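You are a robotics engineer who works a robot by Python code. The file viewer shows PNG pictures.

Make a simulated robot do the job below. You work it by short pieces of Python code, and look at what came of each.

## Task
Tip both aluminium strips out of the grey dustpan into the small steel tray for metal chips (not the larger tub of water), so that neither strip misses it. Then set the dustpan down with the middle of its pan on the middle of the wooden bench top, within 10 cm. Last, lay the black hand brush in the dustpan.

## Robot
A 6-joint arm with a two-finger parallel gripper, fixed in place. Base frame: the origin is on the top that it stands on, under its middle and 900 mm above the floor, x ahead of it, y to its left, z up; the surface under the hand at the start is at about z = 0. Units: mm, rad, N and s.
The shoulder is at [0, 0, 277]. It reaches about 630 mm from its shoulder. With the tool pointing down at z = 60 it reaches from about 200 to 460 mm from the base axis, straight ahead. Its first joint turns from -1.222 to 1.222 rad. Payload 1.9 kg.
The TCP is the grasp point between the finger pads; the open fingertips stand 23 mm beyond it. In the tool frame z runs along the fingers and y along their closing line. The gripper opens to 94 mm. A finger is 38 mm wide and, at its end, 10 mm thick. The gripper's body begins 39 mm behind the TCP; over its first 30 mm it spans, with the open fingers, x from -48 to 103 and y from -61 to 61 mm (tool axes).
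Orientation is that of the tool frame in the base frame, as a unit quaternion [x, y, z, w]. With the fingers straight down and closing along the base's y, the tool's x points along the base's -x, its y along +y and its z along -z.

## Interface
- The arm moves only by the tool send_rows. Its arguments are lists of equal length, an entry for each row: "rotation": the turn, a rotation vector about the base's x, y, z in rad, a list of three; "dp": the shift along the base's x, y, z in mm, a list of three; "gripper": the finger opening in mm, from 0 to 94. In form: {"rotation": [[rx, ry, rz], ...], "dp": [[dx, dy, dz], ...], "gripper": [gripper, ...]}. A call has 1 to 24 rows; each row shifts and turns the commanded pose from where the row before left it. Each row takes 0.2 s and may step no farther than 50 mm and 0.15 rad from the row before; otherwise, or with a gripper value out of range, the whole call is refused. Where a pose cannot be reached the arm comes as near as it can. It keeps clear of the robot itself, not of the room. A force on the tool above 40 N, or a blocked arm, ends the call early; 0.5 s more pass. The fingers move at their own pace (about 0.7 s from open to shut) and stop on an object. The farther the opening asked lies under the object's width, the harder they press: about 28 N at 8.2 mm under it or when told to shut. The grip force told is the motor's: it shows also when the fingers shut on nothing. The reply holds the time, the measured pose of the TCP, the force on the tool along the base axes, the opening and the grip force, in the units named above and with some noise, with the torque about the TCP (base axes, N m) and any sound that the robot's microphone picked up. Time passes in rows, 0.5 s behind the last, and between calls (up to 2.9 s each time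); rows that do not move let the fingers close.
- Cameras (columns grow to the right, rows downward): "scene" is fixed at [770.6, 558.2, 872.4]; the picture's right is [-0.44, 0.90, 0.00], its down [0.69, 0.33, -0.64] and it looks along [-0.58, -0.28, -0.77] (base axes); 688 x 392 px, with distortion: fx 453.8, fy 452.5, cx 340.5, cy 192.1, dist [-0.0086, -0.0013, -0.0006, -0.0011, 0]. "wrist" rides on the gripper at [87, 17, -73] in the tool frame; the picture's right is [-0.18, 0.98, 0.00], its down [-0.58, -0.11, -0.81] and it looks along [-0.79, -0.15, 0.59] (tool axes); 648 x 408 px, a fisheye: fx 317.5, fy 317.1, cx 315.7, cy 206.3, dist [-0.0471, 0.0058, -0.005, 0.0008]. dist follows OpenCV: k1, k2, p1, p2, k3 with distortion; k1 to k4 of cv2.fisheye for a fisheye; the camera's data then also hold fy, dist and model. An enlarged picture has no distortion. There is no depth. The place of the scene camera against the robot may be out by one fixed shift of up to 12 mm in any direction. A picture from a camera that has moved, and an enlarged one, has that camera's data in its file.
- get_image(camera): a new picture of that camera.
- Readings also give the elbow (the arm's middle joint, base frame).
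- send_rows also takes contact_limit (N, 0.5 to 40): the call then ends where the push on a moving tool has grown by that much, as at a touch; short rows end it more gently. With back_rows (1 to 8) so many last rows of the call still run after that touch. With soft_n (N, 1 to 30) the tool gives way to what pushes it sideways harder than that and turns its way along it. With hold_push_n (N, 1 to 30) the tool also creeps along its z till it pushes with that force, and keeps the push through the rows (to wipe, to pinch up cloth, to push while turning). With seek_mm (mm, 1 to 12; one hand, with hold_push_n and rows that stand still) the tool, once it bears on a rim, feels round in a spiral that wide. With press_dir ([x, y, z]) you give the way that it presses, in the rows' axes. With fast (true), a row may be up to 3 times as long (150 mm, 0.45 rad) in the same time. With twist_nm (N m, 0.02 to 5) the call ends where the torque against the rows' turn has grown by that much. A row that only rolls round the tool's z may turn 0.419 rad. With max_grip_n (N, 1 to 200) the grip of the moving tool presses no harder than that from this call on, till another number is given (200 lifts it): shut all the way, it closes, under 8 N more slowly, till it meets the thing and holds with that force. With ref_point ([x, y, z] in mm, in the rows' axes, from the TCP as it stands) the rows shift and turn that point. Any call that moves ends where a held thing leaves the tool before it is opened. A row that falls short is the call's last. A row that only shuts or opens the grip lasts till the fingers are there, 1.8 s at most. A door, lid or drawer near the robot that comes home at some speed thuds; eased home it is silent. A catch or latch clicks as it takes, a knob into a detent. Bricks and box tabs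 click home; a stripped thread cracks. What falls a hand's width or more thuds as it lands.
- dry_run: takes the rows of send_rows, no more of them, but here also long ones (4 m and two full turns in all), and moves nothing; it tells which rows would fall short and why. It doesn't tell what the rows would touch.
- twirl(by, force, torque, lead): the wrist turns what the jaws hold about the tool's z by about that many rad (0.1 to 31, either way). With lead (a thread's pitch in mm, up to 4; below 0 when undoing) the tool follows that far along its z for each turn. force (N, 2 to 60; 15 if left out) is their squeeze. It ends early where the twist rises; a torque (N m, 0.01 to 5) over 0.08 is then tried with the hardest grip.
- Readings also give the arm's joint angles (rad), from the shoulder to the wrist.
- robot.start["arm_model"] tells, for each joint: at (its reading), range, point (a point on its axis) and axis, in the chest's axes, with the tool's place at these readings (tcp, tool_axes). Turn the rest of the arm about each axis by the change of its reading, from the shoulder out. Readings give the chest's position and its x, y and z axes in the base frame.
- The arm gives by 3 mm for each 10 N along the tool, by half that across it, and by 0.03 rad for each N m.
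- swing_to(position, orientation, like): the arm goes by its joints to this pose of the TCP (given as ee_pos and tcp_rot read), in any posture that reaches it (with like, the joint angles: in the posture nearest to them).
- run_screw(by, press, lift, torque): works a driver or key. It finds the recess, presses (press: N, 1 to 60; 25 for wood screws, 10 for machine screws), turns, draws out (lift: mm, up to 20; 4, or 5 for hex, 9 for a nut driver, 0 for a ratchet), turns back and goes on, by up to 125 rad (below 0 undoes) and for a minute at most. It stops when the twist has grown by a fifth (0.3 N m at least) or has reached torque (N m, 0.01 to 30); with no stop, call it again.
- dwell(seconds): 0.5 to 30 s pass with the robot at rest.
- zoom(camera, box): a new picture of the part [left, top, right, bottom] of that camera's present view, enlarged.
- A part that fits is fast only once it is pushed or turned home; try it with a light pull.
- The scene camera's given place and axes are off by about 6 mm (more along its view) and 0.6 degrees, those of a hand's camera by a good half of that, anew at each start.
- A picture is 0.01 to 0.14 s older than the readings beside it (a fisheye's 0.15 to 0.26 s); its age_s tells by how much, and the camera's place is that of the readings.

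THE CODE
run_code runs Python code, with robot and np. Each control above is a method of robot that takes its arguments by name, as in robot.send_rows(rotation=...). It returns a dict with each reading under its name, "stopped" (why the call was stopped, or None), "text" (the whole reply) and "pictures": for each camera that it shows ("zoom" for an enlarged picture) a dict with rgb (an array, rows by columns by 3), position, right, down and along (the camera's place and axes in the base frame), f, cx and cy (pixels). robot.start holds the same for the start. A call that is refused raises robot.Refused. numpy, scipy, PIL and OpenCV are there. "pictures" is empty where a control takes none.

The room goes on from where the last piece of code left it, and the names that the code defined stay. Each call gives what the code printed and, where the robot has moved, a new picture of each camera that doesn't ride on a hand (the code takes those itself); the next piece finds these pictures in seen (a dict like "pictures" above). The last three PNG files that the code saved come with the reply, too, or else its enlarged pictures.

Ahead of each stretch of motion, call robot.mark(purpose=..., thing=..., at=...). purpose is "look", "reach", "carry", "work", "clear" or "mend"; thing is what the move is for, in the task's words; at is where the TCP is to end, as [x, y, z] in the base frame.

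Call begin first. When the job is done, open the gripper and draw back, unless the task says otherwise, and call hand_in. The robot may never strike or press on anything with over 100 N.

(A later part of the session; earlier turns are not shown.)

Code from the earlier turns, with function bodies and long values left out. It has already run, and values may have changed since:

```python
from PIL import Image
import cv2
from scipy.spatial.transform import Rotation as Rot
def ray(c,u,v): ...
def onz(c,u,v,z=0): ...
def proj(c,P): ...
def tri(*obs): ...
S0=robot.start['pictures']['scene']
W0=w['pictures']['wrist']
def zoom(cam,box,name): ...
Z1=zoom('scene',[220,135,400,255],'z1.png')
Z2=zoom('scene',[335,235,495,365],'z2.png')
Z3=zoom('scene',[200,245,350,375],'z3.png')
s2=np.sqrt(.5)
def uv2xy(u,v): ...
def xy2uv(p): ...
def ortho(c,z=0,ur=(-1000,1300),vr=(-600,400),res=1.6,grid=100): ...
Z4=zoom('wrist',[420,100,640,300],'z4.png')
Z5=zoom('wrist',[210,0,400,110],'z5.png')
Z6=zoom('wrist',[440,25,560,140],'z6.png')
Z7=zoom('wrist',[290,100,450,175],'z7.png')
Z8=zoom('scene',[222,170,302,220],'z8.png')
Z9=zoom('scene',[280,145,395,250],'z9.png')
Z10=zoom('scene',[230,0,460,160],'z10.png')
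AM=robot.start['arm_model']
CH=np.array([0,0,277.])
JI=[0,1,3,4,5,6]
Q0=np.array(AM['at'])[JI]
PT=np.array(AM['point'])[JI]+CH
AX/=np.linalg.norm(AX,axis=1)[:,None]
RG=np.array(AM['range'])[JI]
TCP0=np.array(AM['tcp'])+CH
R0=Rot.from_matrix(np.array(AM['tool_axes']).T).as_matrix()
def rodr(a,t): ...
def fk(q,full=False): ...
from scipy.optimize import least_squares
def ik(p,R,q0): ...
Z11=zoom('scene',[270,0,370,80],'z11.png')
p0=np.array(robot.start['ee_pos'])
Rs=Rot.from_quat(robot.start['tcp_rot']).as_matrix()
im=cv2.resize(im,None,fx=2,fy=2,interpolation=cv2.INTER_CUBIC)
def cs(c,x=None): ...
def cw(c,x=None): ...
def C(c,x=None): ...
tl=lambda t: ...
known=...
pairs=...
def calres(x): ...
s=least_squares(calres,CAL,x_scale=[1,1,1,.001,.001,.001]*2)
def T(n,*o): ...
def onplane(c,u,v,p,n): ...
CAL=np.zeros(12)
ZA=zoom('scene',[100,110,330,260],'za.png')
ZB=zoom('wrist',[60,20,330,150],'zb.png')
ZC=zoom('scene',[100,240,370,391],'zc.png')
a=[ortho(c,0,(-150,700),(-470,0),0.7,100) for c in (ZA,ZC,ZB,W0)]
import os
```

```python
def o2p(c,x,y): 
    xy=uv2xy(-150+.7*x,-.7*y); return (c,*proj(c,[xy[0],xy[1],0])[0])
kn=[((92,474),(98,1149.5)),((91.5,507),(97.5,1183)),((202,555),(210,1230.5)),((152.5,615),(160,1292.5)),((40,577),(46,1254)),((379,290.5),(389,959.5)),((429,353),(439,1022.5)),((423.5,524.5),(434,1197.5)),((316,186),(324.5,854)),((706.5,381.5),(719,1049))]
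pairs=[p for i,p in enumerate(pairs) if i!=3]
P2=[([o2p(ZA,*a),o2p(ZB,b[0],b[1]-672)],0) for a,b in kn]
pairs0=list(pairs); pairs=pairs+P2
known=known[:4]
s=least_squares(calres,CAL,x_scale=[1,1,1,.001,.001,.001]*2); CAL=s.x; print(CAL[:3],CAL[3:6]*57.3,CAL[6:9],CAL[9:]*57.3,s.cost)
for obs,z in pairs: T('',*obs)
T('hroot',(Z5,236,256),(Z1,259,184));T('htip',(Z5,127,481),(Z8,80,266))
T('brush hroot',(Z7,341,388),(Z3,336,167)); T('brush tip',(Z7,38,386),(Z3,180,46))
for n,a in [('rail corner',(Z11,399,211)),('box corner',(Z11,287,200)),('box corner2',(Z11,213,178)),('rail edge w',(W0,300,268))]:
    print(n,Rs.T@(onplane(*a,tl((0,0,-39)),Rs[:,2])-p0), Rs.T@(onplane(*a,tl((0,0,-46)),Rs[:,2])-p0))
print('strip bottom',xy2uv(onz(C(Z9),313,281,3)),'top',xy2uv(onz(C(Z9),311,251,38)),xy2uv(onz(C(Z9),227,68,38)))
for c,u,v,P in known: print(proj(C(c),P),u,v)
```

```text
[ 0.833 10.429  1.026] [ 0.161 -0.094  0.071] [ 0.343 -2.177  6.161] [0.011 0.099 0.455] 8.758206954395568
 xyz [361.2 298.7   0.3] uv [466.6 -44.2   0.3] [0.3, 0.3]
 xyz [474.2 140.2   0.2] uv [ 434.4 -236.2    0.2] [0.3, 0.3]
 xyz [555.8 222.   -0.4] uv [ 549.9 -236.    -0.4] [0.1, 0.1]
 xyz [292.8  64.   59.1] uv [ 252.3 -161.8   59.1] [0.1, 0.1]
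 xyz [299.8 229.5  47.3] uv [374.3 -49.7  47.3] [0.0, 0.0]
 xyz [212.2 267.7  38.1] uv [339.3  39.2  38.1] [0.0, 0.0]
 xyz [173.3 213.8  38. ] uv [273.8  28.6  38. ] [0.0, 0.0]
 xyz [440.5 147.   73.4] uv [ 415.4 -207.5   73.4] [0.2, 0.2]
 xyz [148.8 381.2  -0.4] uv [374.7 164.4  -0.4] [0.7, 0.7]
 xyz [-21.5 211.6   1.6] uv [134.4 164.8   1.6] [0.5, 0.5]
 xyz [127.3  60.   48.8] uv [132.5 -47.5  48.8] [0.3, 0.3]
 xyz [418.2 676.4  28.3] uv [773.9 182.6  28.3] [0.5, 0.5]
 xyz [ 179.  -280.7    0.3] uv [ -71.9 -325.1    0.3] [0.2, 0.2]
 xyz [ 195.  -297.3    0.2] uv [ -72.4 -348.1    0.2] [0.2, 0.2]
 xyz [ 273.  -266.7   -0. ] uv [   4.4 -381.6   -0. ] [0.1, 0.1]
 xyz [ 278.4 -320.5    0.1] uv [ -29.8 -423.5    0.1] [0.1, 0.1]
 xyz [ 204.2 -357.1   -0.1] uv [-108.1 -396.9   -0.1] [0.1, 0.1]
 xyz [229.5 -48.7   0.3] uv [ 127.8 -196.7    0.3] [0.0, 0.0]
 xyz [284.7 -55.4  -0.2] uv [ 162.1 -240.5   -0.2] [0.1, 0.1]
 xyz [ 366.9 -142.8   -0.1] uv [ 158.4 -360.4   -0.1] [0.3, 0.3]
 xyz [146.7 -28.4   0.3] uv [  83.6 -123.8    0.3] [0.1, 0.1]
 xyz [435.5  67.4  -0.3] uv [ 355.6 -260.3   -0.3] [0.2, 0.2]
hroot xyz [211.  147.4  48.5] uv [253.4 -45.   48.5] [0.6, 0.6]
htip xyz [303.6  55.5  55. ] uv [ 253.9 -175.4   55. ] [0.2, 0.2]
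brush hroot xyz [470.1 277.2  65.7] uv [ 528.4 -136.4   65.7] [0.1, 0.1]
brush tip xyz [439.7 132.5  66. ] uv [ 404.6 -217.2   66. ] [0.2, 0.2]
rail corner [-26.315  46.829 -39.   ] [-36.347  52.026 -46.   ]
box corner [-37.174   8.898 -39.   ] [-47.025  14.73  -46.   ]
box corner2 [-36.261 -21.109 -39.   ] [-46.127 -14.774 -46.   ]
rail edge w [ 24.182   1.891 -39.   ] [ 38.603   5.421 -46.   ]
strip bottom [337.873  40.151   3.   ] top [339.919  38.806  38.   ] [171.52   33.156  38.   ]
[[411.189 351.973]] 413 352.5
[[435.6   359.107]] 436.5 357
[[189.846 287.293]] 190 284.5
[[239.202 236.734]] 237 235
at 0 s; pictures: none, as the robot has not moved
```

```python
Z12=zoom('scene',[318,145,368,180],'z12.png'); Z13=zoom('scene',[345,195,395,230],'z13.png')
d2r=np.pi/180
Rz=lambda a:rodr([0,0,1],a*d2r); Ry=lambda a:rodr([0,1,0],a*d2r); Rx=lambda a:rodr([1,0,0],a*d2r)
def UV(u,v,z): return np.r_[uv2xy(u,v),z]
# pan frame: origin at back wall middle on the table, x forward to the lip, y left, z up
def Rgrasp(a,b=0):  # tool in pan frame, camera on pan side
    z=np.array([np.sin(a*d2r),0,-np.cos(a*d2r)]); x=np.array([np.cos(a*d2r),0,np.sin(a*d2r)])
    return Rx(b)@np.c_[x,np.cross(z,x),z]
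def Rpan(yaw,pitch=0,roll=0): return Rz(yaw+45)@Ry(pitch)@Rx(roll)
G=np.array([-72,0,47.]); TR=UV(593,113,65)
def pourpose(a,yaw,p,r,s,d=38,h=12,b=0):
    R=Rpan(yaw,p,r); L=np.array([213,s*68,0.]); f=Rz(yaw+45)[:,0]
    o=TR-f*d+[0,0,h]-R@L
    return o+R@G,R@Rgrasp(a,b)
for a in (40,):
    qg,e=ik(UV(253,-48,0)+Rpan(90)@G,Rpan(90)@Rgrasp(a),Q0); print('grasp',qg,e)
    for s in (1,-1):
        for yaw in (-30,-15,0,15,30,45,60,75,90):
            q=qg; ok=[]
            for p in range(0,75,4):
                q,e=ik(*pourpose(a,yaw,p,0,s),q)
                if e<1: ok.append(p); ql=q
                elif ok: break
            print(a,s,yaw,(ok[0],ok[-1],ql) if ok else None)
```

```text
z12.png (389, 688, 3) 5020.7 316.1 523.0 None
z13.png (389, 688, 3) 5020.7 17.0 -32.6 None
grasp [-0.053  1.166  1.617  0.311  1.135  0.014] 3.989540476873817e-12
40 1 -30 None
40 1 -15 None
40 1 0 (16, 16, array([-0.981,  0.322,  2.274,  2.65 , -0.18 ,  0.756]))
40 1 15 (0, 44, array([-0.776,  1.034,  0.214, -1.056,  2.566,  1.827]))
40 1 30 (0, 36, array([-0.61 ,  0.868,  0.703, -0.534,  1.836,  1.863]))
40 1 45 (0, 24, array([-0.404,  1.101,  0.469, -0.287,  1.762,  1.415]))
40 1 60 None
40 1 75 None
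40 1 90 None
40 -1 -30 None
40 -1 -15 None
40 -1 0 None
40 -1 15 (16, 16, array([-1.15 ,  0.338,  2.248,  2.862, -0.167,  0.454]))
40 -1 30 (0, 44, array([-0.971,  0.738,  0.833, -0.688,  2.005,  2.138]))
40 -1 45 (0, 44, array([-0.836,  0.822,  0.666, -0.769,  2.108,  1.68 ]))
40 -1 60 (0, 40, array([-0.67 ,  1.062,  0.214, -0.891,  2.373,  1.088]))
40 -1 75 None
40 -1 90 None
at 0 s; pictures: z12.png, z13.png
```

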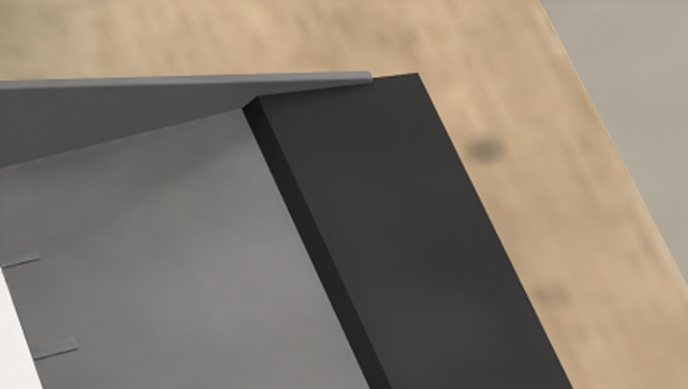

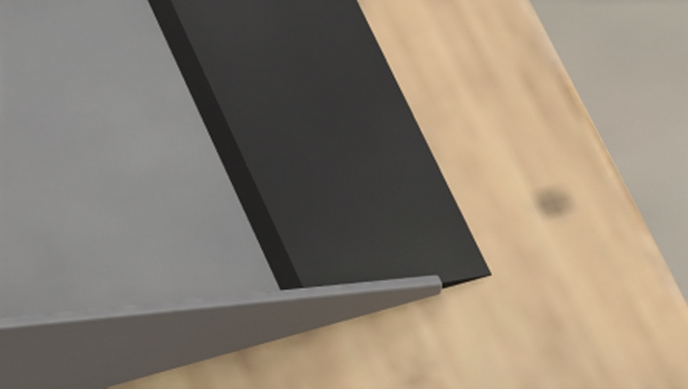

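```python
nU=UV(1,0,0)
for n,a in [('floor',(0,168)),('ridge foot',(243,108)),('ridge top',(259,96)),('lip',(418,73)),('wall end',(371,75))]:
    print(n,xy2uv(onplane(Z12,*a,UV(135,0,0),nU)))
T('mast',(Z4,283,3),(Z10,347,287))
from scipy.optimize import minimize
def maxp(a,s,b=0,r=0,d=32,h=10):
    best=None
    for y0 in (0,20,40,60):
      for sg in (1,-1):
        x0=np.r_[-.8,.8,.6,-.8*sg,2.1*sg,1.5 if sg>0 else -2.5,y0*d2r,40*d2r]
        def con(x):
            p,R=pourpose(a,x[6]/d2r,x[7]/d2r,r,s,d,h,b); A,B=fk(x[:6]); return np.r_[(A-p)/200,Rot.from_matrix(B@R.T).as_rotvec()]
        o=minimize(lambda x:-x[7],x0,constraints={'type':'eq','fun':con},bounds=[tuple(k) for k in RG]+[(-1,2),(0,1.5)],method='SLSQP')
        if o.success and (best is None or o.x[7]>best[7]): best=o.x
    return best
for a in (40,48):
  for b in (0,-30,30):
    for s in (1,-1):
        x=maxp(a,s,b); print(a,b,s,x[:6],x[6:]/d2r)
for r in (15,30):
  for s in (1,-1):
    x=maxp(44,s,0,-s*r); print('roll',r,s,x[:6],x[6:]/d2r)
```

```text
floor [135.     58.672   5.321]
ridge foot [135.    119.952   5.503]
ridge top [135.    124.053   8.268]
lip [135.    164.948   2.8  ]
wall end [135.    152.752   6.081]
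mast xyz [-14.3 204.9 123.7] uv [134.8 155.  123.7] [0.7, 0.7]
40 0 1 [-0.974  1.022  0.214 -1.098  2.694  2.385] [-10.415  46.476]
40 0 -1 [-0.974  1.023  0.213 -1.189  2.694  1.611] [31.985 46.475]
40 -30 1 [-0.974  1.046  0.214 -1.378  2.469  1.701] [ 9.524 47.129]
40 -30 -1 [-0.974  1.011  0.214 -1.147  2.155  1.136] [54.69  53.688]
40 30 1 [-0.848  1.096  0.039 -0.588  2.567  3.002] [-15.451  51.763]
40 30 -1 [-0.973  1.046  0.214 -0.544  2.469  2.66 ] [12.07 47.13]
48 0 1 [-0.974  1.002  0.214 -1.001  2.53   2.498] [-9.948 49.112]
48 0 -1 [-0.974  1.002  0.214 -1.015  2.53   1.769] [31.515 49.111]
48 -30 1 [-0.974  1.022  0.215 -2.607 -2.377  0.448] [ 7.098 49.617]
48 -30 -1 [-0.973  0.992  0.215 -2.683 -2.165 -0.43 ] [50.433 54.896]
48 30 1 [-0.853  1.078  0.035 -0.625  2.494  3.002] [-12.707  53.252]
48 30 -1 [-0.974  1.023  0.214 -0.534  2.377  2.694] [14.466 49.608]
roll 15 1 [-0.974  1.01   0.214 -1.189  2.507  2.016] [ 4.032 44.954]
roll 15 -1 [-0.974  1.01   0.214 -0.791  2.507  2.287] [17.541 44.954]
roll 30 1 [-0.974  1.01   0.214 -1.181  2.259  1.721] [18.231 45.023]
roll 30 -1 [-0.974  1.01   0.214 -0.446  2.259  2.935] [ 3.343 45.024]
at 0 s; pictures: none, as the robot has not moved
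```

```python
from scipy.spatial.transform import Slerp
CP=p0.copy(); CR=Rs.copy(); CG=94.
def rows(poses,grips):
    p,R=CP,CR; dp=[];ro=[]
    for a,b in poses:
        dp.append((a-p).tolist()); ro.append(Rot.from_matrix(b@R.T).as_rotvec().tolist()); p,R=a,b
    return dict(dp=dp,rotation=ro,gripper=[float(g) for g in grips])
def show(r):
    global MP,MR,MQ
    MP=np.array(r['ee_pos']); MR=Rot.from_quat(r['tcp_rot']).as_matrix(); MQ=np.array(r['joint angles'])[JI]
    print(r['text']); print('uv',xy2uv(MP),'err',MP-CP,Rot.from_matrix(MR@CR.T).as_rotvec()/d2r)
def go(poses,grips=None,**kw):
    global CP,CR,CG
    if grips is None: grips=[CG]*len(poses)
    r=robot.send_rows(**rows(poses,grips),**kw); CG=grips[-1]
    if r['stopped']: CP=np.array(r['ee_pos']); CR=Rot.from_quat(r['tcp_rot']).as_matrix(); print('STOPPED',r['stopped'])
    else: CP,CR=poses[-1]
    show(r); return r
def ease(n): 
    v=np.minimum(np.minimum(np.arange(1,n+1),np.arange(n,0,-1))-.4,2.6); return np.cumsum(v)/v.sum()
def line(p,R,n,frm=None,bow=(0,0,0)):
    a,A=frm if frm else (CP,CR); rv=Rot.from_matrix(R@A.T).as_rotvec()
    return [(a+(p-a)*t+np.array(bow)*4*t*(1-t),Rot.from_rotvec(rv*t).as_matrix()@A) for t in ease(n)]
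def check(poses,q=None):
    r=rows(poses,[CG]*len(poses)); print('n',len(poses),'max step',max(np.linalg.norm(r['dp'],axis=1)).round(1),max(np.linalg.norm(r['rotation'],axis=1)).round(3))
    t=robot.dry_run(**r)['text']; print(t); return t
Rg=Rpan(90)@Rgrasp(46); Gp=UV(253,-109,46); pg=Gp-10*Rg[:,2]
P=line(pg-75*Rg[:,2]+[0,0,15],Rg,14,bow=(0,0,30))
t=check(P)
```

```text
n 14 max step 37.9 0.095
every row is in reach
at 0 s; pictures: scene
```

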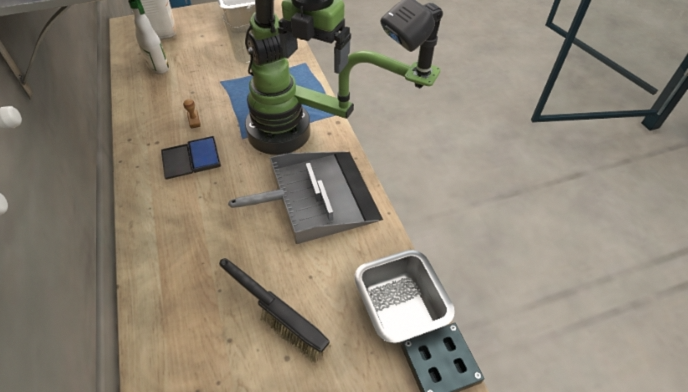

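```python
robot.mark(purpose='reach',thing='grey dustpan',at=pg.tolist())
r=go(P,list(np.linspace(94,56,len(P))))
W1=robot.get_image(camera='wrist')['pictures']['wrist']; Image.fromarray(W1['rgb']).resize((1296,816),Image.LANCZOS).save('w.png')
print(proj(C(W1),[UV(253,-45,48.5),UV(252.3,-161.8,59)]))
Z14=zoom('wrist',[215,0,415,200],'za.png'); Z15=zoom('scene',[180,120,320,225],'zb.png'); M1=(MP,MR)
```

```text
time: 3.4
ee_pos: [299.1, 57.2, 118.6]
tcp_rot: [0.351, 0.85, 0.149, -0.363]
force: [0.1, -1.2, -0.5]
torque: [0.02, -0.03, 0.0]
opening: 56.0
grasp_force: 0.0
joint angles: [0.072, 1.082, 0.0, 1.374, 0.003, 1.649, -0.061]
elbow: [238.0, -17.6, 379.0]
joints allow a turn about the tool's z of: [2.967, -2.793]
chest position: [1.1, -0.4, 276.7]
chest axes: [[1.0, 0.0, 0.0], [0.0, 1.0, 0.0], [0.0, 0.0, 1.0]]
uv [ 251.942 -171.049  118.6  ] err [-0.108 -1.388 -1.446] [0.09  0.214 0.162]
[[302.784  -9.859]
 [325.807 167.543]]
za.png (648, 648, 3) 805.3 326.3 663.7 None
zb.png (389, 688, 3) 1673.6 677.6 266.7 None
at 3 s; pictures: scene, w.png, za.png, zb.png
```

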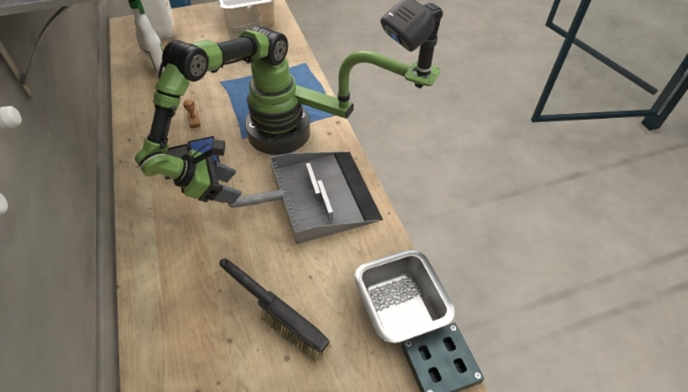

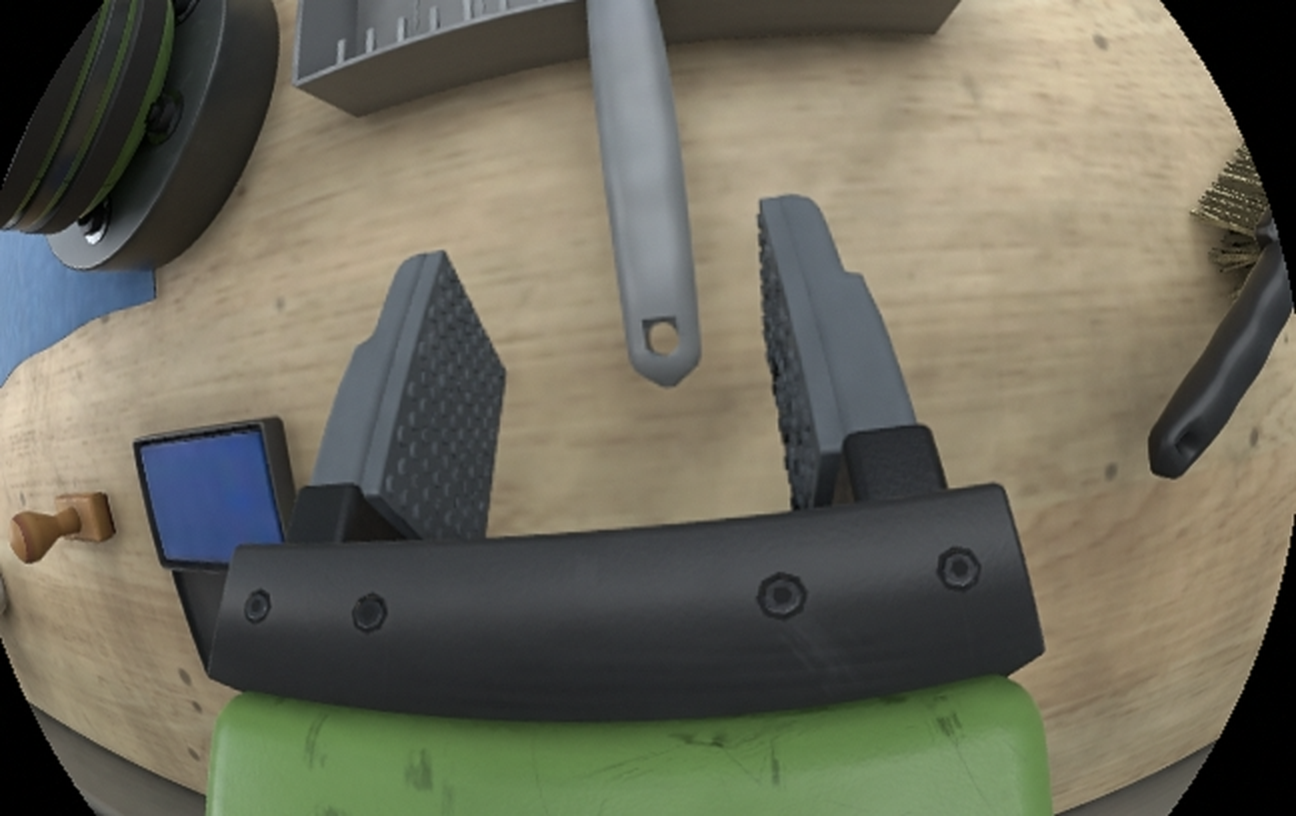

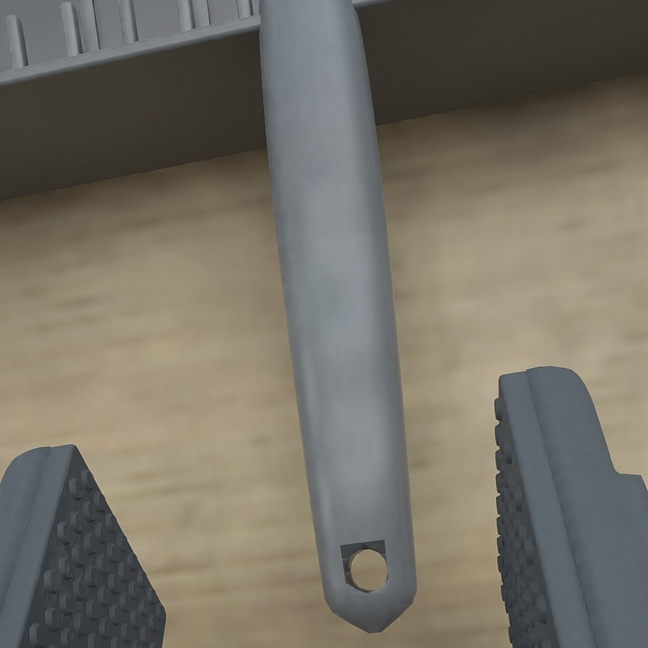

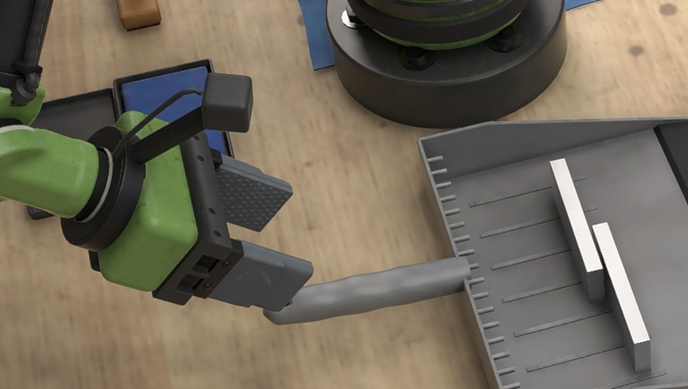

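```python
add={0:(W1,550.3,20.3),1:(W1,626.8,218.3),3:(Z14,364,567),7:(W1,591.3,220.8),10:(W1,146.8,41.8),12:(W1,92.3,338.3),13:(W1,96.8,353.8),20:(W1,139.8,151.3),21:(W1,555.3,235.3)}
for i,o in add.items(): pairs[i]=(pairs[i][0]+[o],pairs[i][1])
t1=lambda t:M1[0]+M1[1]@np.array(t,float)
print(proj(C(Z15),[t1((19,-28,23)),t1((-19,-28,23)),t1((19,28,23)),t1((19,38,23)),t1((-19,38,23))]))
known+= [(Z15,292,190,t1((19,-28,23))),(Z15,256,232,t1((-19,-28,23)))]
def recal():
    global CAL
    s=least_squares(calres,CAL,x_scale=[1,1,1,.001,.001,.001]*2); CAL=s.x; print(CAL[:3],CAL[3:6]*57.3,CAL[6:9],CAL[9:]*57.3,s.cost)
recal()
for obs,z in pairs: T('',*obs)
T('hroot',(Z5,236,256),(Z1,259,184));T('htip',(Z14,375,632),(Z8,80,266))
for a in [(269,150),(379,150),(291,350),(399,350),(313,530),(412,530)]: print(xy2uv(onz(C(Z14),*a,47)))
for a in [(300,184),(300,267),(400,168),(400,248),(200,204),(200,283),(480,151),(480,228)]: print(a,xy2uv(onplane(Z8,*a,UV(253,0,0),nU)))
```

```text
[[291.071 198.278]
 [256.618 238.344]
 [309.089 265.032]
 [312.437 277.436]
 [276.273 317.869]]
[ -5.661 -15.918   6.393] [ 1.17  -1.265 -1.   ] [-1.034  7.455 29.997] [0.775 0.091 1.754] 2018.394458220712
 xyz [373.7 293.2 -10.1] uv [471.6 -56.9 -10.1] [9.5, 7.1, 9.8]
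 xyz [481.4 153.   32.5] uv [ 448.6 -232.2   32.5] [21.8, 9.0, 18.7]
 xyz [562.3 218.5   1.6] uv [ 552.1 -243.1    1.6] [0.8, 0.8]
 xyz [301.5  63.2  57. ] uv [ 257.9 -168.5   57. ] [5.6, 4.3, 8.0]
 xyz [312.2 230.5  51.6] uv [383.8 -57.8  51.6] [1.4, 1.4]
 xyz [228.1 269.5  42.3] uv [351.9  29.3  42.3] [2.1, 2.1]
 xyz [189.5 217.7  41.6] uv [287.9  19.9  41.6] [2.1, 2.1]
 xyz [446.7 138.6  62.3] uv [ 413.9 -217.9   62.3] [11.5, 4.9, 11.0]
 xyz [168.  382.9   3.7] uv [389.6 152.    3.7] [1.3, 1.3]
 xyz [ -2.6 218.8  -0.7] uv [152.9 156.5  -0.7] [1.9, 1.9]
 xyz [141.1  61.2  39.9] uv [143.1 -56.5  39.9] [4.0, 7.2, 6.4]
 xyz [436.  668.2  36.8] uv [780.7 164.2  36.8] [1.9, 1.9]
 xyz [ 186.5 -261.9   -3.9] uv [ -53.3 -317.1   -3.9] [1.9, 2.7, 4.4]
 xyz [ 201.2 -277.5   -2.7] uv [ -54.  -338.5   -2.7] [2.5, 2.4, 4.7]
 xyz [ 279.3 -250.7   -1.9] uv [  20.2 -374.8   -1.9] [1.1, 1.1]
 xyz [ 283.8 -303.2   -2.7] uv [ -13.7 -415.    -2.7] [1.4, 1.4]
 xyz [ 211.5 -336.6   -3. ] uv [ -88.5 -387.5   -3. ] [0.9, 0.9]
 xyz [240.2 -38.1   1.8] uv [ 142.9 -196.8    1.8] [0.4, 0.4]
 xyz [293.6 -45.8   1. ] uv [ 175.2 -240.     1. ] [0.1, 0.1]
 xyz [ 372.2 -132.8   -0.8] uv [ 169.3 -357.1   -0.8] [1.4, 1.4]
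 xyz [160.3 -20.7  -1.8] uv [  98.7 -128.    -1.8] [3.9, 0.8, 3.6]
 xyz [439.2  90.5  27.5] uv [ 374.6 -246.6   27.5] [14.4, 19.1, 21.2]
hroot xyz [225.  152.2  52.1] uv [266.7 -51.4  52.1] [2.3, 2.3]
htip xyz [306.   48.   40.3] uv [ 250.3 -182.4   40.3] [3.9, 3.9]
[244.441 -94.015  47.   ]
[264.455 -98.429  47.   ]
[ 242.707 -129.985   47.   ]
[ 262.93  -133.853   47.   ]
[ 241.492 -164.189   47.   ]
[ 260.538 -167.303   47.   ]
(300, 184) [ 253.    -110.587   53.074]
(300, 267) [ 253.    -115.994   14.245]
(400, 168) [253.    -80.602  47.989]
(400, 248) [253.    -85.046  10.075]
(200, 204) [ 253.    -140.269   56.261]
(200, 283) [ 253.    -146.144   19.763]
(480, 151) [253.    -55.979  45.802]
(480, 228) [253.    -59.633   9.038]
at 3 s; pictures: none, as the robot has not moved
```

```python
pairs[1][0][-1]=(W1,555.3,235.3); pairs[2][0].append((W1,626.8,218.3)); pairs[21][0].pop()
CAL=np.zeros(12); recal()
for obs,z in pairs: T('',*obs)
T('hroot',(Z5,236,256),(Z1,259,184));T('htip',(Z14,375,632),(Z8,80,266))
for a in [(269,150),(379,150),(291,350),(399,350),(313,530),(412,530)]: print(xy2uv(onz(C(Z14),*a,47)))
for a in [(300,184),(300,267),(400,168),(400,248),(200,204),(200,283),(480,151),(480,228)]: print(a,xy2uv(onplane(Z8,*a,UV(253,0,0),nU)))
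for c,u,v,P in known: print(proj(C(c),P),u,v)
```

```text
[ 6.684 12.424  5.533] [ 0.242 -0.132  0.02 ] [ 2.952 -1.918  6.971] [-0.205  0.125  0.36 ] 23.11110365066403
 xyz [365.9 300.8  -0.5] uv [471.4 -46.   -0.5] [0.7, 0.7, 1.2]
 xyz [479.  141.7  -0.1] uv [ 438.9 -238.5   -0.1] [0.1, 0.3, 0.3]
 xyz [561.2 223.6  -0.9] uv [ 554.9 -238.7   -0.9] [0.5, 0.4, 0.9]
 xyz [297.   65.6  58.9] uv [ 256.4 -163.6   58.9] [0.6, 0.4, 0.8]
 xyz [303.3 231.4  46.6] uv [378.1 -50.8  46.6] [0.1, 0.1]
 xyz [215.3 269.6  37.3] uv [342.9  38.4  37.3] [0.0, 0.0]
 xyz [176.4 215.6  37.4] uv [277.2  27.8  37.4] [0.1, 0.1]
 xyz [444.9 148.2  72.5] uv [ 419.4 -209.8   72.5] [0.8, 0.4, 0.5]
 xyz [151.6 383.6  -1.8] uv [378.4 164.1  -1.8] [0.3, 0.3]
 xyz [-18.7 213.5   1.2] uv [137.8 164.2   1.2] [0.0, 0.0]
 xyz [130.6  61.5  47.5] uv [135.8 -48.9  47.5] [0.2, 1.0, 1.1]
 xyz [422.1 680.6  26.4] uv [779.7 182.8  26.4] [0.5, 0.5]
 xyz [ 182.5 -279.5    0.3] uv [ -68.6 -326.7    0.3] [0.3, 0.7, 0.9]
 xyz [ 198.3 -295.2    2.1] uv [ -68.5 -349.     2.1] [1.5, 0.2, 1.6]
 xyz [ 277.1 -265.8    0.3] uv [   8.  -383.9    0.3] [0.2, 0.2]
 xyz [ 282.5 -319.6    0.5] uv [ -26.2 -425.8    0.5] [0.3, 0.3]
 xyz [ 208.2 -356.1    0.3] uv [-104.5 -399.     0.3] [0.1, 0.1]
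 xyz [233.1 -47.5   0.1] uv [ 131.3 -198.4    0.1] [0.0, 0.0]
 xyz [288.6 -54.2  -0.4] uv [ 165.7 -242.4   -0.4] [0.1, 0.1]
 xyz [ 371.2 -141.8   -0. ] uv [ 162.2 -362.8   -0. ] [0.3, 0.3]
 xyz [150.2 -26.1   0.5] uv [  87.7 -124.7    0.5] [0.5, 0.8, 1.2]
 xyz [440.   68.8  -0.6] uv [ 359.8 -262.5   -0.6] [0.1, 0.1]
hroot xyz [214.2 149.   48. ] uv [256.9 -46.1  48. ] [0.5, 0.5]
htip xyz [307.7  56.4  54.9] uv [ 257.4 -177.7   54.9] [0.3, 0.3]
[247.314 -75.597  47.   ]
[269.943 -79.989  47.   ]
[ 246.349 -115.942   47.   ]
[ 269.267 -119.717   47.   ]
[ 245.916 -154.522   47.   ]
[ 267.548 -157.48    47.   ]
(300, 184) [ 253.    -109.038   61.198]
(300, 267) [ 253.    -114.453   23.061]
(400, 168) [253.    -78.796  56.929]
(400, 248) [253.    -83.276  19.751]
(200, 204) [ 253.    -139.027   63.619]
(200, 283) [ 253.    -144.886   27.715]
(480, 151) [253.    -54.004  55.376]
(480, 228) [253.    -57.717  19.367]
[[410.595 349.481]] 413 352.5
[[434.801 356.562]] 436.5 357
[[191.008 285.241]] 190 284.5
[[239.856 235.066]] 237 235
[[292.745 193.77 ]] 292 190
[[258.467 233.605]] 256 232
at 3 s; pictures: none, as the robot has not moved
```

```python
for a in [(221.3,125.3),(252.8,185.3),(379.3,99.8)]: print(M1[1].T@(onplane(W1,*a,t1((0,0,23)),M1[1][:,2])-M1[0]))
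Rg=Rpan(90)@Rgrasp(44); Gp=UV(256.5,-111.5,47.4); pg=Gp-10*Rg[:,2]
P=line(pg+[0,1,1],Rg,7); t=check(P)
robot.mark(purpose='reach',thing='grey dustpan',at=pg.tolist())
if 'every' in t: r=go(P,list(np.linspace(56,42,len(P))))
W2=robot.get_image(camera='wrist')['pictures']['wrist']; Image.fromarray(W2['rgb']).resize((1296,816),Image.LANCZOS).save('w.png')
Z16=zoom('scene',[195,160,305,222],'zb.png')
```

```text
[ 19.322 -27.859  23.   ]
[-16.907 -27.583  23.   ]
[19.032 30.424 23.   ]
n 7 max step 17.7 0.007
every row is in reach
time: 5.3
ee_pos: [263.8, 97.0, 55.6]
tcp_rot: [0.354, 0.856, 0.141, -0.348]
force: [-0.5, 0.4, -0.9]
torque: [-0.03, -0.04, 0.0]
opening: 41.7
grasp_force: 0.0
joint angles: [-0.045, 1.18, 0.0, 1.566, 0.271, 1.262, -0.016]
elbow: [245.6, 7.2, 354.4]
joints allow a turn about the tool's z of: [2.967, -2.967]
chest position: [1.1, -0.4, 276.7]
chest axes: [[1.0, 0.0, 0.0], [0.0, 1.0, 0.0], [0.0, 0.0, 1.0]]
uv [ 255.124 -117.945   55.6  ] err [-1.327 -1.619  0.007] [-0.111  0.294  0.181]
zb.png (389, 688, 3) 2835.1 909.3 201.0 None
at 5 s; pictures: scene, w.png, zb.png
```

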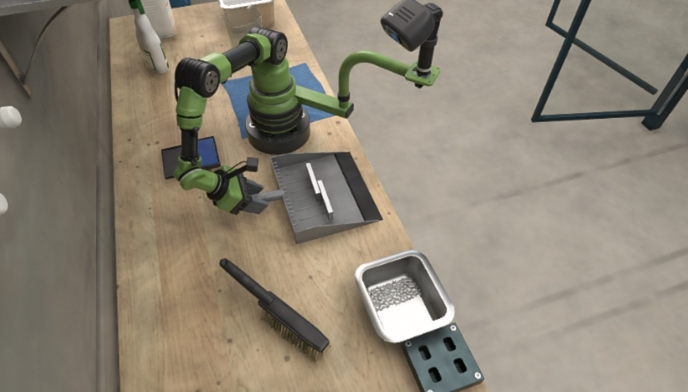

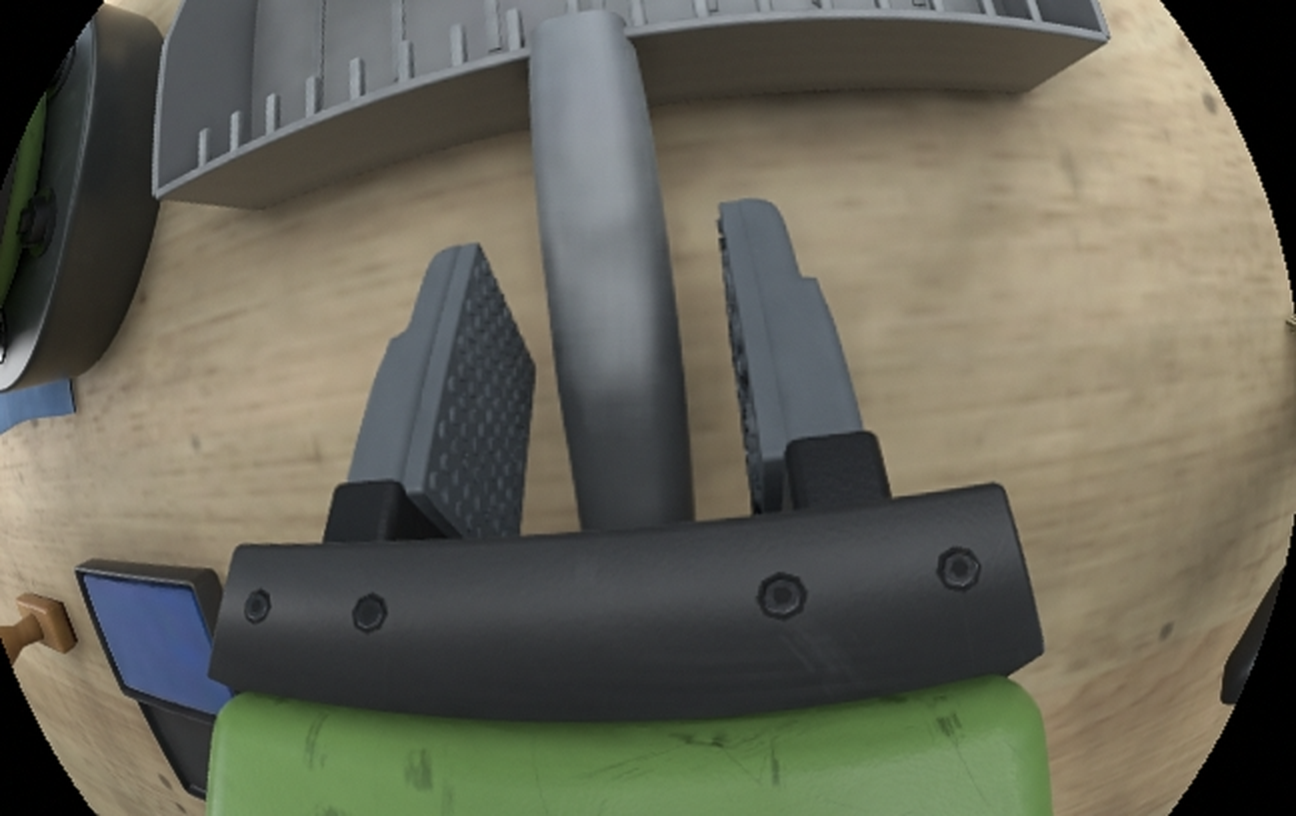

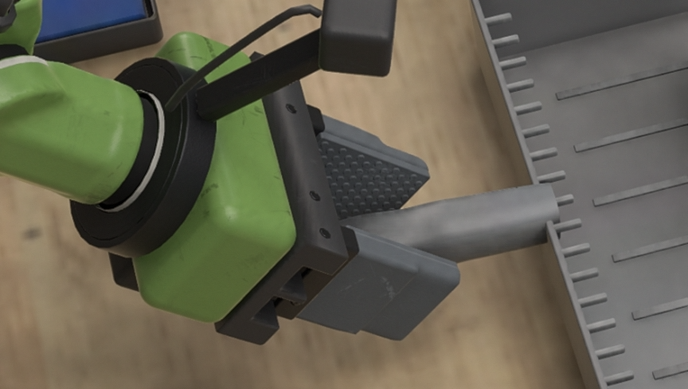

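```python
r=go([(CP,CR)],[0]); MG=(MP,MR)
PO=UV(256.5,-50.5,0); PR=Rpan(90)
Gt=PR.T@(MP-PO); GR=PR.T@MR; print(Gt)
W3=robot.get_image(camera='wrist')['pictures']['wrist']
def tool(o,R): return o+R@Gt,R@GR
P=line(*tool(UV(282,-50,62),Rpan(85,-3)),7,bow=(-4,-4,4)); t=check(P)
if r['opening']>15 and 'every' in t:
    robot.mark(purpose='carry',thing='grey dustpan',at=P[-1][0].tolist())
    r=go(P)
W4=robot.get_image(camera='wrist')['pictures']['wrist']; Image.fromarray(np.vstack([W3['rgb'],W4['rgb']])).save('w.png')
Z17=zoom('wrist',[420,100,640,300],'za.png'); Z18=zoom('scene',[200,130,420,260],'zb.png')
```

```text
time: 5.8
ee_pos: [263.9, 97.1, 55.5]
tcp_rot: [0.355, 0.856, 0.143, -0.348]
force: [0.2, 0.0, -0.6]
mean force: [0.17, -0.14, 0.19]
torque: [0.04, -0.05, -0.05]
opening: 22.0
grasp_force: 27.8
joint angles: [-0.045, 1.18, 0.0, 1.566, 0.272, 1.26, -0.016]
elbow: [245.6, 7.2, 354.4]
joints allow a turn about the tool's z of: [2.967, -2.967]
chest position: [1.1, -0.4, 276.7]
chest axes: [[1.0, 0.0, 0.0], [0.0, 1.0, 0.0], [0.0, 0.0, 1.0]]
uv [ 255.266 -117.945   55.5  ] err [-1.227 -1.519 -0.093] [0.045 0.229 0.003]
[-67.445   1.234  55.5  ]
n 7 max step 14.0 0.022
every row is in reach
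time: 7.9
ee_pos: [279.1, 107.0, 112.9]
tcp_rot: [0.386, 0.831, 0.167, -0.363]
force: [0.5, -0.8, -4.8]
torque: [-0.53, -0.41, 0.02]
opening: 22.1
grasp_force: 28.0
joint angles: [-0.042, 1.031, 0.0, 1.566, 0.248, 1.436, 0.042]
elbow: [231.2, 8.0, 387.8]
joints allow a turn about the tool's z of: [2.967, -2.967]
chest position: [1.1, -0.4, 276.7]
chest axes: [[1.0, 0.0, 0.0], [0.0, 1.0, 0.0], [0.0, 0.0, 1.0]]
uv [ 273.014 -121.693  112.9  ] err [ 0.125 -2.435 -0.994] [-0.071 -0.027  0.228]
za.png (648, 648, 3) 151.1 323.8 323.8 None
zb.png (389, 688, 3) 1352.0 434.5 185.4 None
at 8 s; pictures: scene, w.png, za.png, zb.png
```

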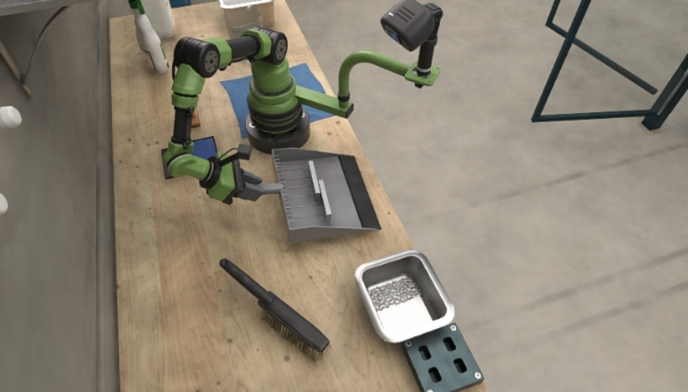

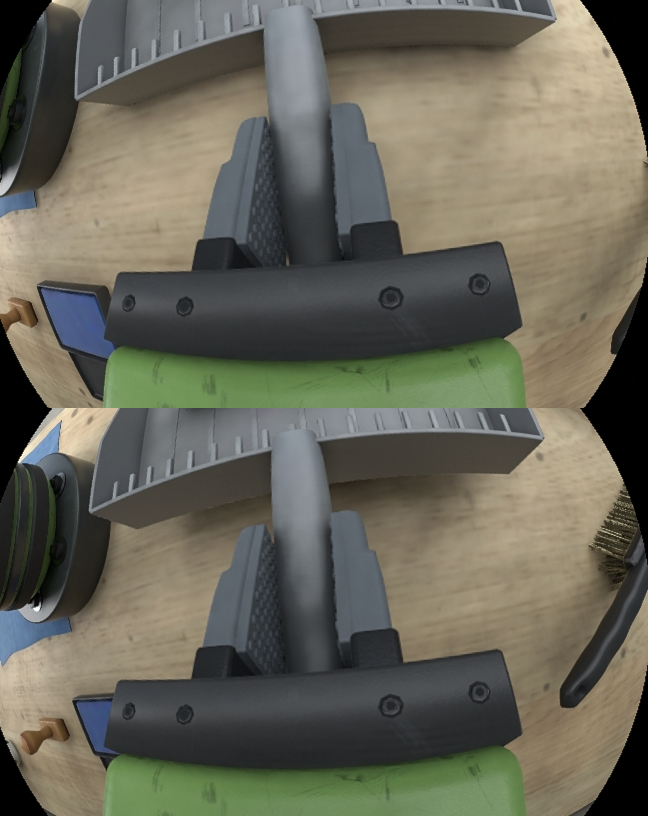

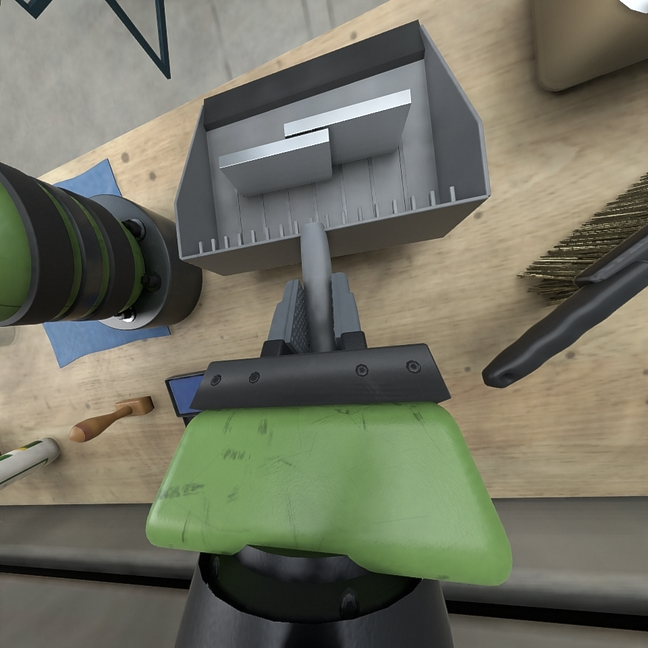

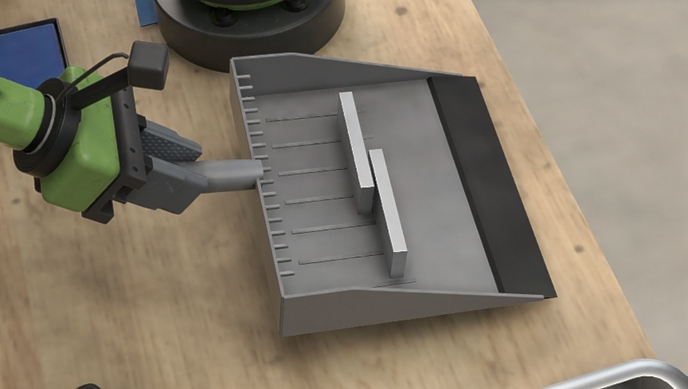

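```python
PM=dict(BL=(0.5,121,47),BR=(0.5,-121,47),LL=(214.5,120,.5),LR=(214.5,-120,.5),bL=(0.5,121,0),bR=(0.5,-121,0))
def fitpan(obs):
    o0=MP-MR@GR.T@Gt; R0_=MR@GR.T
    def f(x):
        R=Rot.from_rotvec(x[3:]).as_matrix()@R0_; r=[]
        for c,k,u,v in obs:
            o,d=ray(C(c),u,v); r+=list(np.cross(o0+x[:3]+R@np.array(PM[k])-o,d))
        return r
    s=least_squares(f,np.zeros(6)); R=Rot.from_rotvec(s.x[3:]).as_matrix()@R0_; o=o0+s.x[:3]
    print('res',np.linalg.norm(s.fun.reshape(-1,3),axis=1).round(1)); print('pan o',xy2uv(o),'ypr',Rot.from_matrix(R).as_euler('ZYX',degrees=True)-[45,0,0])
    print('Gt',R.T@(MP-o),'change',Rot.from_matrix(R0_.T@R).as_rotvec()/d2r)
    for k in('LL','LR'): print(k,xy2uv(o+R@np.array(PM[k])))
    return o,R
o,R=fitpan([(Z17,'BL',180,258),(Z17,'BR',490,195),(Z17,'LL',204,98),(Z17,'LR',417,19),(Z18,'BL',230,58),(Z18,'BR',282,297),(Z18,'LL',476,76),(Z18,'LR',557,297),(Z18,'bR',281,335),(W4,'BL',89.5,103.5),(W4,'BR',543.5,29.5)])
Gt0,GR0=Gt.copy(),GR.copy()
Gt=R.T@(MP-o); GR=R.T@MR
a=[ortho(C(c),z,(470,730),(0,240),0.6,50) for z in (64,) for c in (Z2,Z6)]
Image.fromarray(np.hstack(a)).save('o1.png')
```

```text
res [0.3 0.5 0.4 1.2 1.  1.1 1.2 1.7 0.3 0.5 0.6]
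pan o [279.121 -60.658  49.883] ypr [85.11   6.763  0.643]
Gt [-68.328   1.503  55.343] change [ 0.621  9.69  -0.173]
LL [177.748 162.02   26.457]
LR [416.833 141.245  23.782]
at 8 s; pictures: o1.png
```

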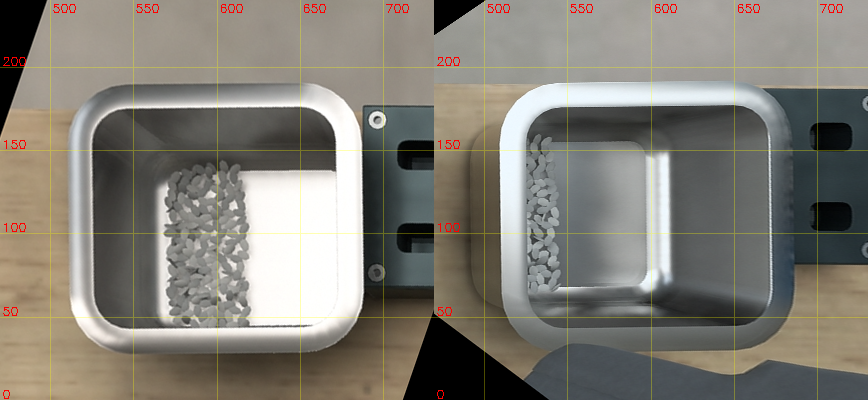

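```python
TR=UV(598,110,65); LP=np.array([214.5,-68,0.5])
pp=[(x,y,0) for x in np.linspace(0,214,15) for y in np.linspace(-121,121,17)]+[(x,y,50) for x in (0,25,50) for y in (-121,121)]
pp=np.array(pp,float)
def boxd(P,lo,hi): return np.linalg.norm(np.maximum(np.maximum(np.array(lo)-P,P-np.array(hi)),0),axis=1)
def segd(P,a,b):
    a=np.array(a,float);b=np.array(b,float); t=np.clip((P-a)@(b-a)/((b-a)@(b-a)),0,1); return np.linalg.norm(P-a-t[:,None]*(b-a),axis=1)
def clear(o,R):
    W=o+pp@R.T; P=np.c_[(W[:,0]+W[:,1])*s2,(W[:,1]-W[:,0])*s2,W[:,2]]
    rr=np.hypot(P[:,0],P[:,1])
    return np.array([P[:,2].min(),boxd(P,(510,29,0),(686,191,65)).min(),segd(P,(412,-217,58),(645,-75,50)).min()-22,segd(P,(0,0,140),(160,160,140)).min()-25,rr.min()-90,boxd(P,(-45,-325,0),(76,-175,20)).min()])
def lippose(yaw,p,r,d,h,lat=0):
    R=Rpan(yaw,p,r); return TR-Rz(yaw+45)@[d,-lat,0]+[0,0,h]-R@LP,R
ss=lambda t:(lambda x:x*x*(3-2*x))(np.clip(t,0,1))
def trace(pans,q):
    for o,R in pans:
        p,Rt=tool(o,R); q,e=ik(p,Rt,q); print(xy2uv(p).round(0),(Rot.from_matrix(R).as_euler('ZYX',degrees=True)-[45,0,0]).round(1),q.round(2),round(e,1),clear(o,R).round(0))
def curpan(): R=CR@GR.T; return CP-R@Gt,R
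oa,Ra=curpan(); ea=Rot.from_matrix(Ra).as_euler('ZYX',degrees=True)-[45,0,0]
ob,Rb=lippose(48,-1,22,32,36)
pans=[]
for t in ease(13):
    o=oa+(ob-oa)*t; o[2]=oa[2]+(ob[2]-oa[2])*(1-(1-t)**2.5)
    pans.append((o,Rpan(ea[0]+(48-ea[0])*t,ea[1]+(-1-ea[1])*(1-(1-t)**5),ea[2]+(14-ea[2])*ss((t-.35)/.65))))
for r_ in (16,18,20,22): pans.append((ob,Rpan(48,-1,r_)))
trace(pans,MQ)
print()
qq=ik(*tool(*pans[-1]),MQ)[0]
trace([lippose(48-20*t,49*t,22-14*t,30,36-22*t) for t in np.linspace(0,1,11)],qq)
```

```text
[ 276. -120.  117.] [84.1  5.9  0.6] [-0.04  1.03  1.57  0.26  1.45  0.04] 0.0 [ 31.  84. 107.  82.  77. 160.]
[ 279. -120.  124.] [82.   4.1  0.6] [-0.03  1.02  1.57  0.28  1.49  0.04] 0.0 [ 48.  71. 102.  71.  83. 171.]
[ 285. -119.  136.] [78.5  2.   0.6] [-0.02  1.    1.58  0.33  1.51  0.06] 0.0 [ 69.  50.  95.  64.  93. 188.]
[ 291. -117.  145.] [75.1  0.6  0.6] [-0.02  0.97  1.6   0.38  1.51  0.08] 0.0 [ 86.  36.  90.  68. 103. 206.]
[ 296. -114.  154.] [71.6 -0.2  0.6] [-0.02  0.94  1.64  0.44  1.49  0.1 ] 0.0 [ 98.  34.  86.  78. 114. 223.]
[ 303. -110.  161.] [68.2 -0.6  1.5] [-0.03  0.91  1.66  0.5   1.47  0.15] 0.0 [103.  40.  82.  91. 126. 241.]
[ 311. -107.  167.] [64.7 -0.9  3.6] [-0.05  0.89  1.67  0.54  1.46  0.23] 0.0 [105.  42.  77. 104. 139. 258.]
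[ 319. -104.  171.] [61.3 -1.   6.2] [-0.07  0.89  1.67  0.58  1.44  0.31] 0.0 [104.  41.  71. 117. 153. 277.]
[ 327. -101.  173.] [57.8 -1.   9.1] [-0.09  0.88  1.66  0.61  1.43  0.4 ] 0.0 [101.  38.  65. 129. 168. 294.]
[335. -98. 175.] [54.4 -1.  11.7] [-0.1   0.88  1.65  0.66  1.41  0.48] 0.0 [ 97.  35.  59. 140. 183. 312.]
[343. -94. 175.] [50.9 -1.  13.5] [-0.12  0.88  1.66  0.71  1.38  0.53] 0.0 [ 94.  32.  53. 148. 199. 328.]
[347. -92. 175.] [48.8 -1.  14. ] [-0.13  0.87  1.68  0.76  1.34  0.56] 0.0 [ 93.  31.  50. 152. 208. 337.]
[348. -91. 175.] [48. -1. 14.] [-0.14  0.87  1.69  0.78  1.33  0.56] 0.0 [ 93.  31.  49. 154. 212. 340.]
[350. -92. 175.] [48. -1. 16.] [-0.14  0.89  1.66  0.75  1.36  0.6 ] 0.0 [ 89.  27.  48. 155. 213. 342.]
[351. -93. 174.] [48. -1. 18.] [-0.13  0.91  1.62  0.72  1.39  0.64] 0.0 [ 85.  23.  47. 157. 213. 343.]
[352. -94. 174.] [48. -1. 20.] [-0.13  0.92  1.59  0.69  1.43  0.68] 0.0 [ 81.  19.  47. 159. 214. 344.]
[354. -96. 173.] [48. -1. 22.] [-0.13  0.94  1.55  0.66  1.46  0.71] 0.0 [ 77.  15.  47. 161. 215. 346.]

[356. -93. 178.] [48.  0. 22.] [-0.15  0.92  1.55  0.65  1.45  0.75] 0.0 [ 81.  16.  48. 162. 217. 350.]
[353. -78. 198.] [46.   4.9 20.6] [-0.2   0.79  1.66  0.68  1.32  0.87] 0.0 [ 80.  15.  62. 156. 221. 362.]
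[352. -61. 218.] [44.   9.8 19.2] [-0.27  0.67  1.73  0.67  1.21  1.03] 0.0 [ 79.  14.  78. 152. 228. 373.]
[353. -44. 237.] [42.  14.7 17.8] [-0.35  0.57  1.75  0.62  1.13  1.24] 0.0 [ 78.  13.  95. 152. 236. 384.]
[357. -26. 255.] [40.  19.6 16.4] [-0.44  0.49  1.72  0.51  1.08  1.48] 0.0 [ 78.  13. 105. 155. 246. 395.]
[362.  -7. 272.] [38.  24.5 15. ] [-0.54  0.46  1.65  0.36  1.09  1.73] 0.0 [ 77.  12. 109. 162. 258. 406.]
[370.  12. 287.] [36.  29.4 13.6] [-0.64  0.46  1.54  0.18  1.15  1.97] 0.0 [ 77.  12. 110. 170. 272. 418.]
[380.  31. 301.] [34.  34.3 12.2] [-0.73  0.49  1.37 -0.01  1.29  2.15] 0.0 [ 76.  11. 111. 182. 287. 430.]
[392.  50. 314.] [32.  39.2 10.8] [-0.82  0.58  1.14 -0.2   1.49  2.26] 0.0 [ 76.  11. 112. 195. 303. 443.]
[406.  68. 325.] [30.  44.1  9.4] [-0.89  0.73  0.79 -0.41  1.82  2.26] 0.0 [ 75.  10. 113. 209. 319. 458.]
[422.  86. 334.] [28. 49.  8.] [-0.94  0.98  0.21 -0.77  2.35  2.08] 10.5 [ 74.   9. 113. 225. 336. 473.]
at 8 s; pictures: none, as the robot has not moved
```

```python
P=[tool(o+[0,0,8*ss((i+1)/10)],R) for i,(o,R) in enumerate(pans)]; t=check(P)
robot.mark(purpose='carry',thing='grey dustpan',at=P[-1][0].tolist())
if 'every' in t: r=go(P)
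Z19=zoom('wrist',[420,100,640,300],'za.png'); Z20=zoom('scene',[240,170,480,350],'zb.png')
```

```text
n 17 max step 13.4 0.078
every row is in reach
time: 12.0
ee_pos: [317.3, 180.4, 181.7]
tcp_rot: [0.66, 0.573, 0.191, -0.446]
force: [-0.1, -0.6, -5.0]
torque: [-0.68, 0.01, 0.0]
opening: 22.1
grasp_force: 27.8
joint angles: [-0.127, 0.92, 0.0, 1.557, 0.649, 1.475, 0.721]
elbow: [218.4, 28.2, 415.4]
joints allow a turn about the tool's z of: [2.269, -3.665]
chest position: [1.1, -0.4, 276.7]
chest axes: [[1.0, 0.0, 0.0], [0.0, 1.0, 0.0], [0.0, 0.0, 1.0]]
uv [351.927 -96.803 181.7  ] err [-0.475 -2.241  0.762] [ 0.247  0.248 -0.246]
za.png (648, 648, 3) 151.1 323.8 323.8 None
zb.png (389, 688, 3) 973.9 301.5 47.4 None
at 12 s; pictures: scene, za.png, zb.png
```

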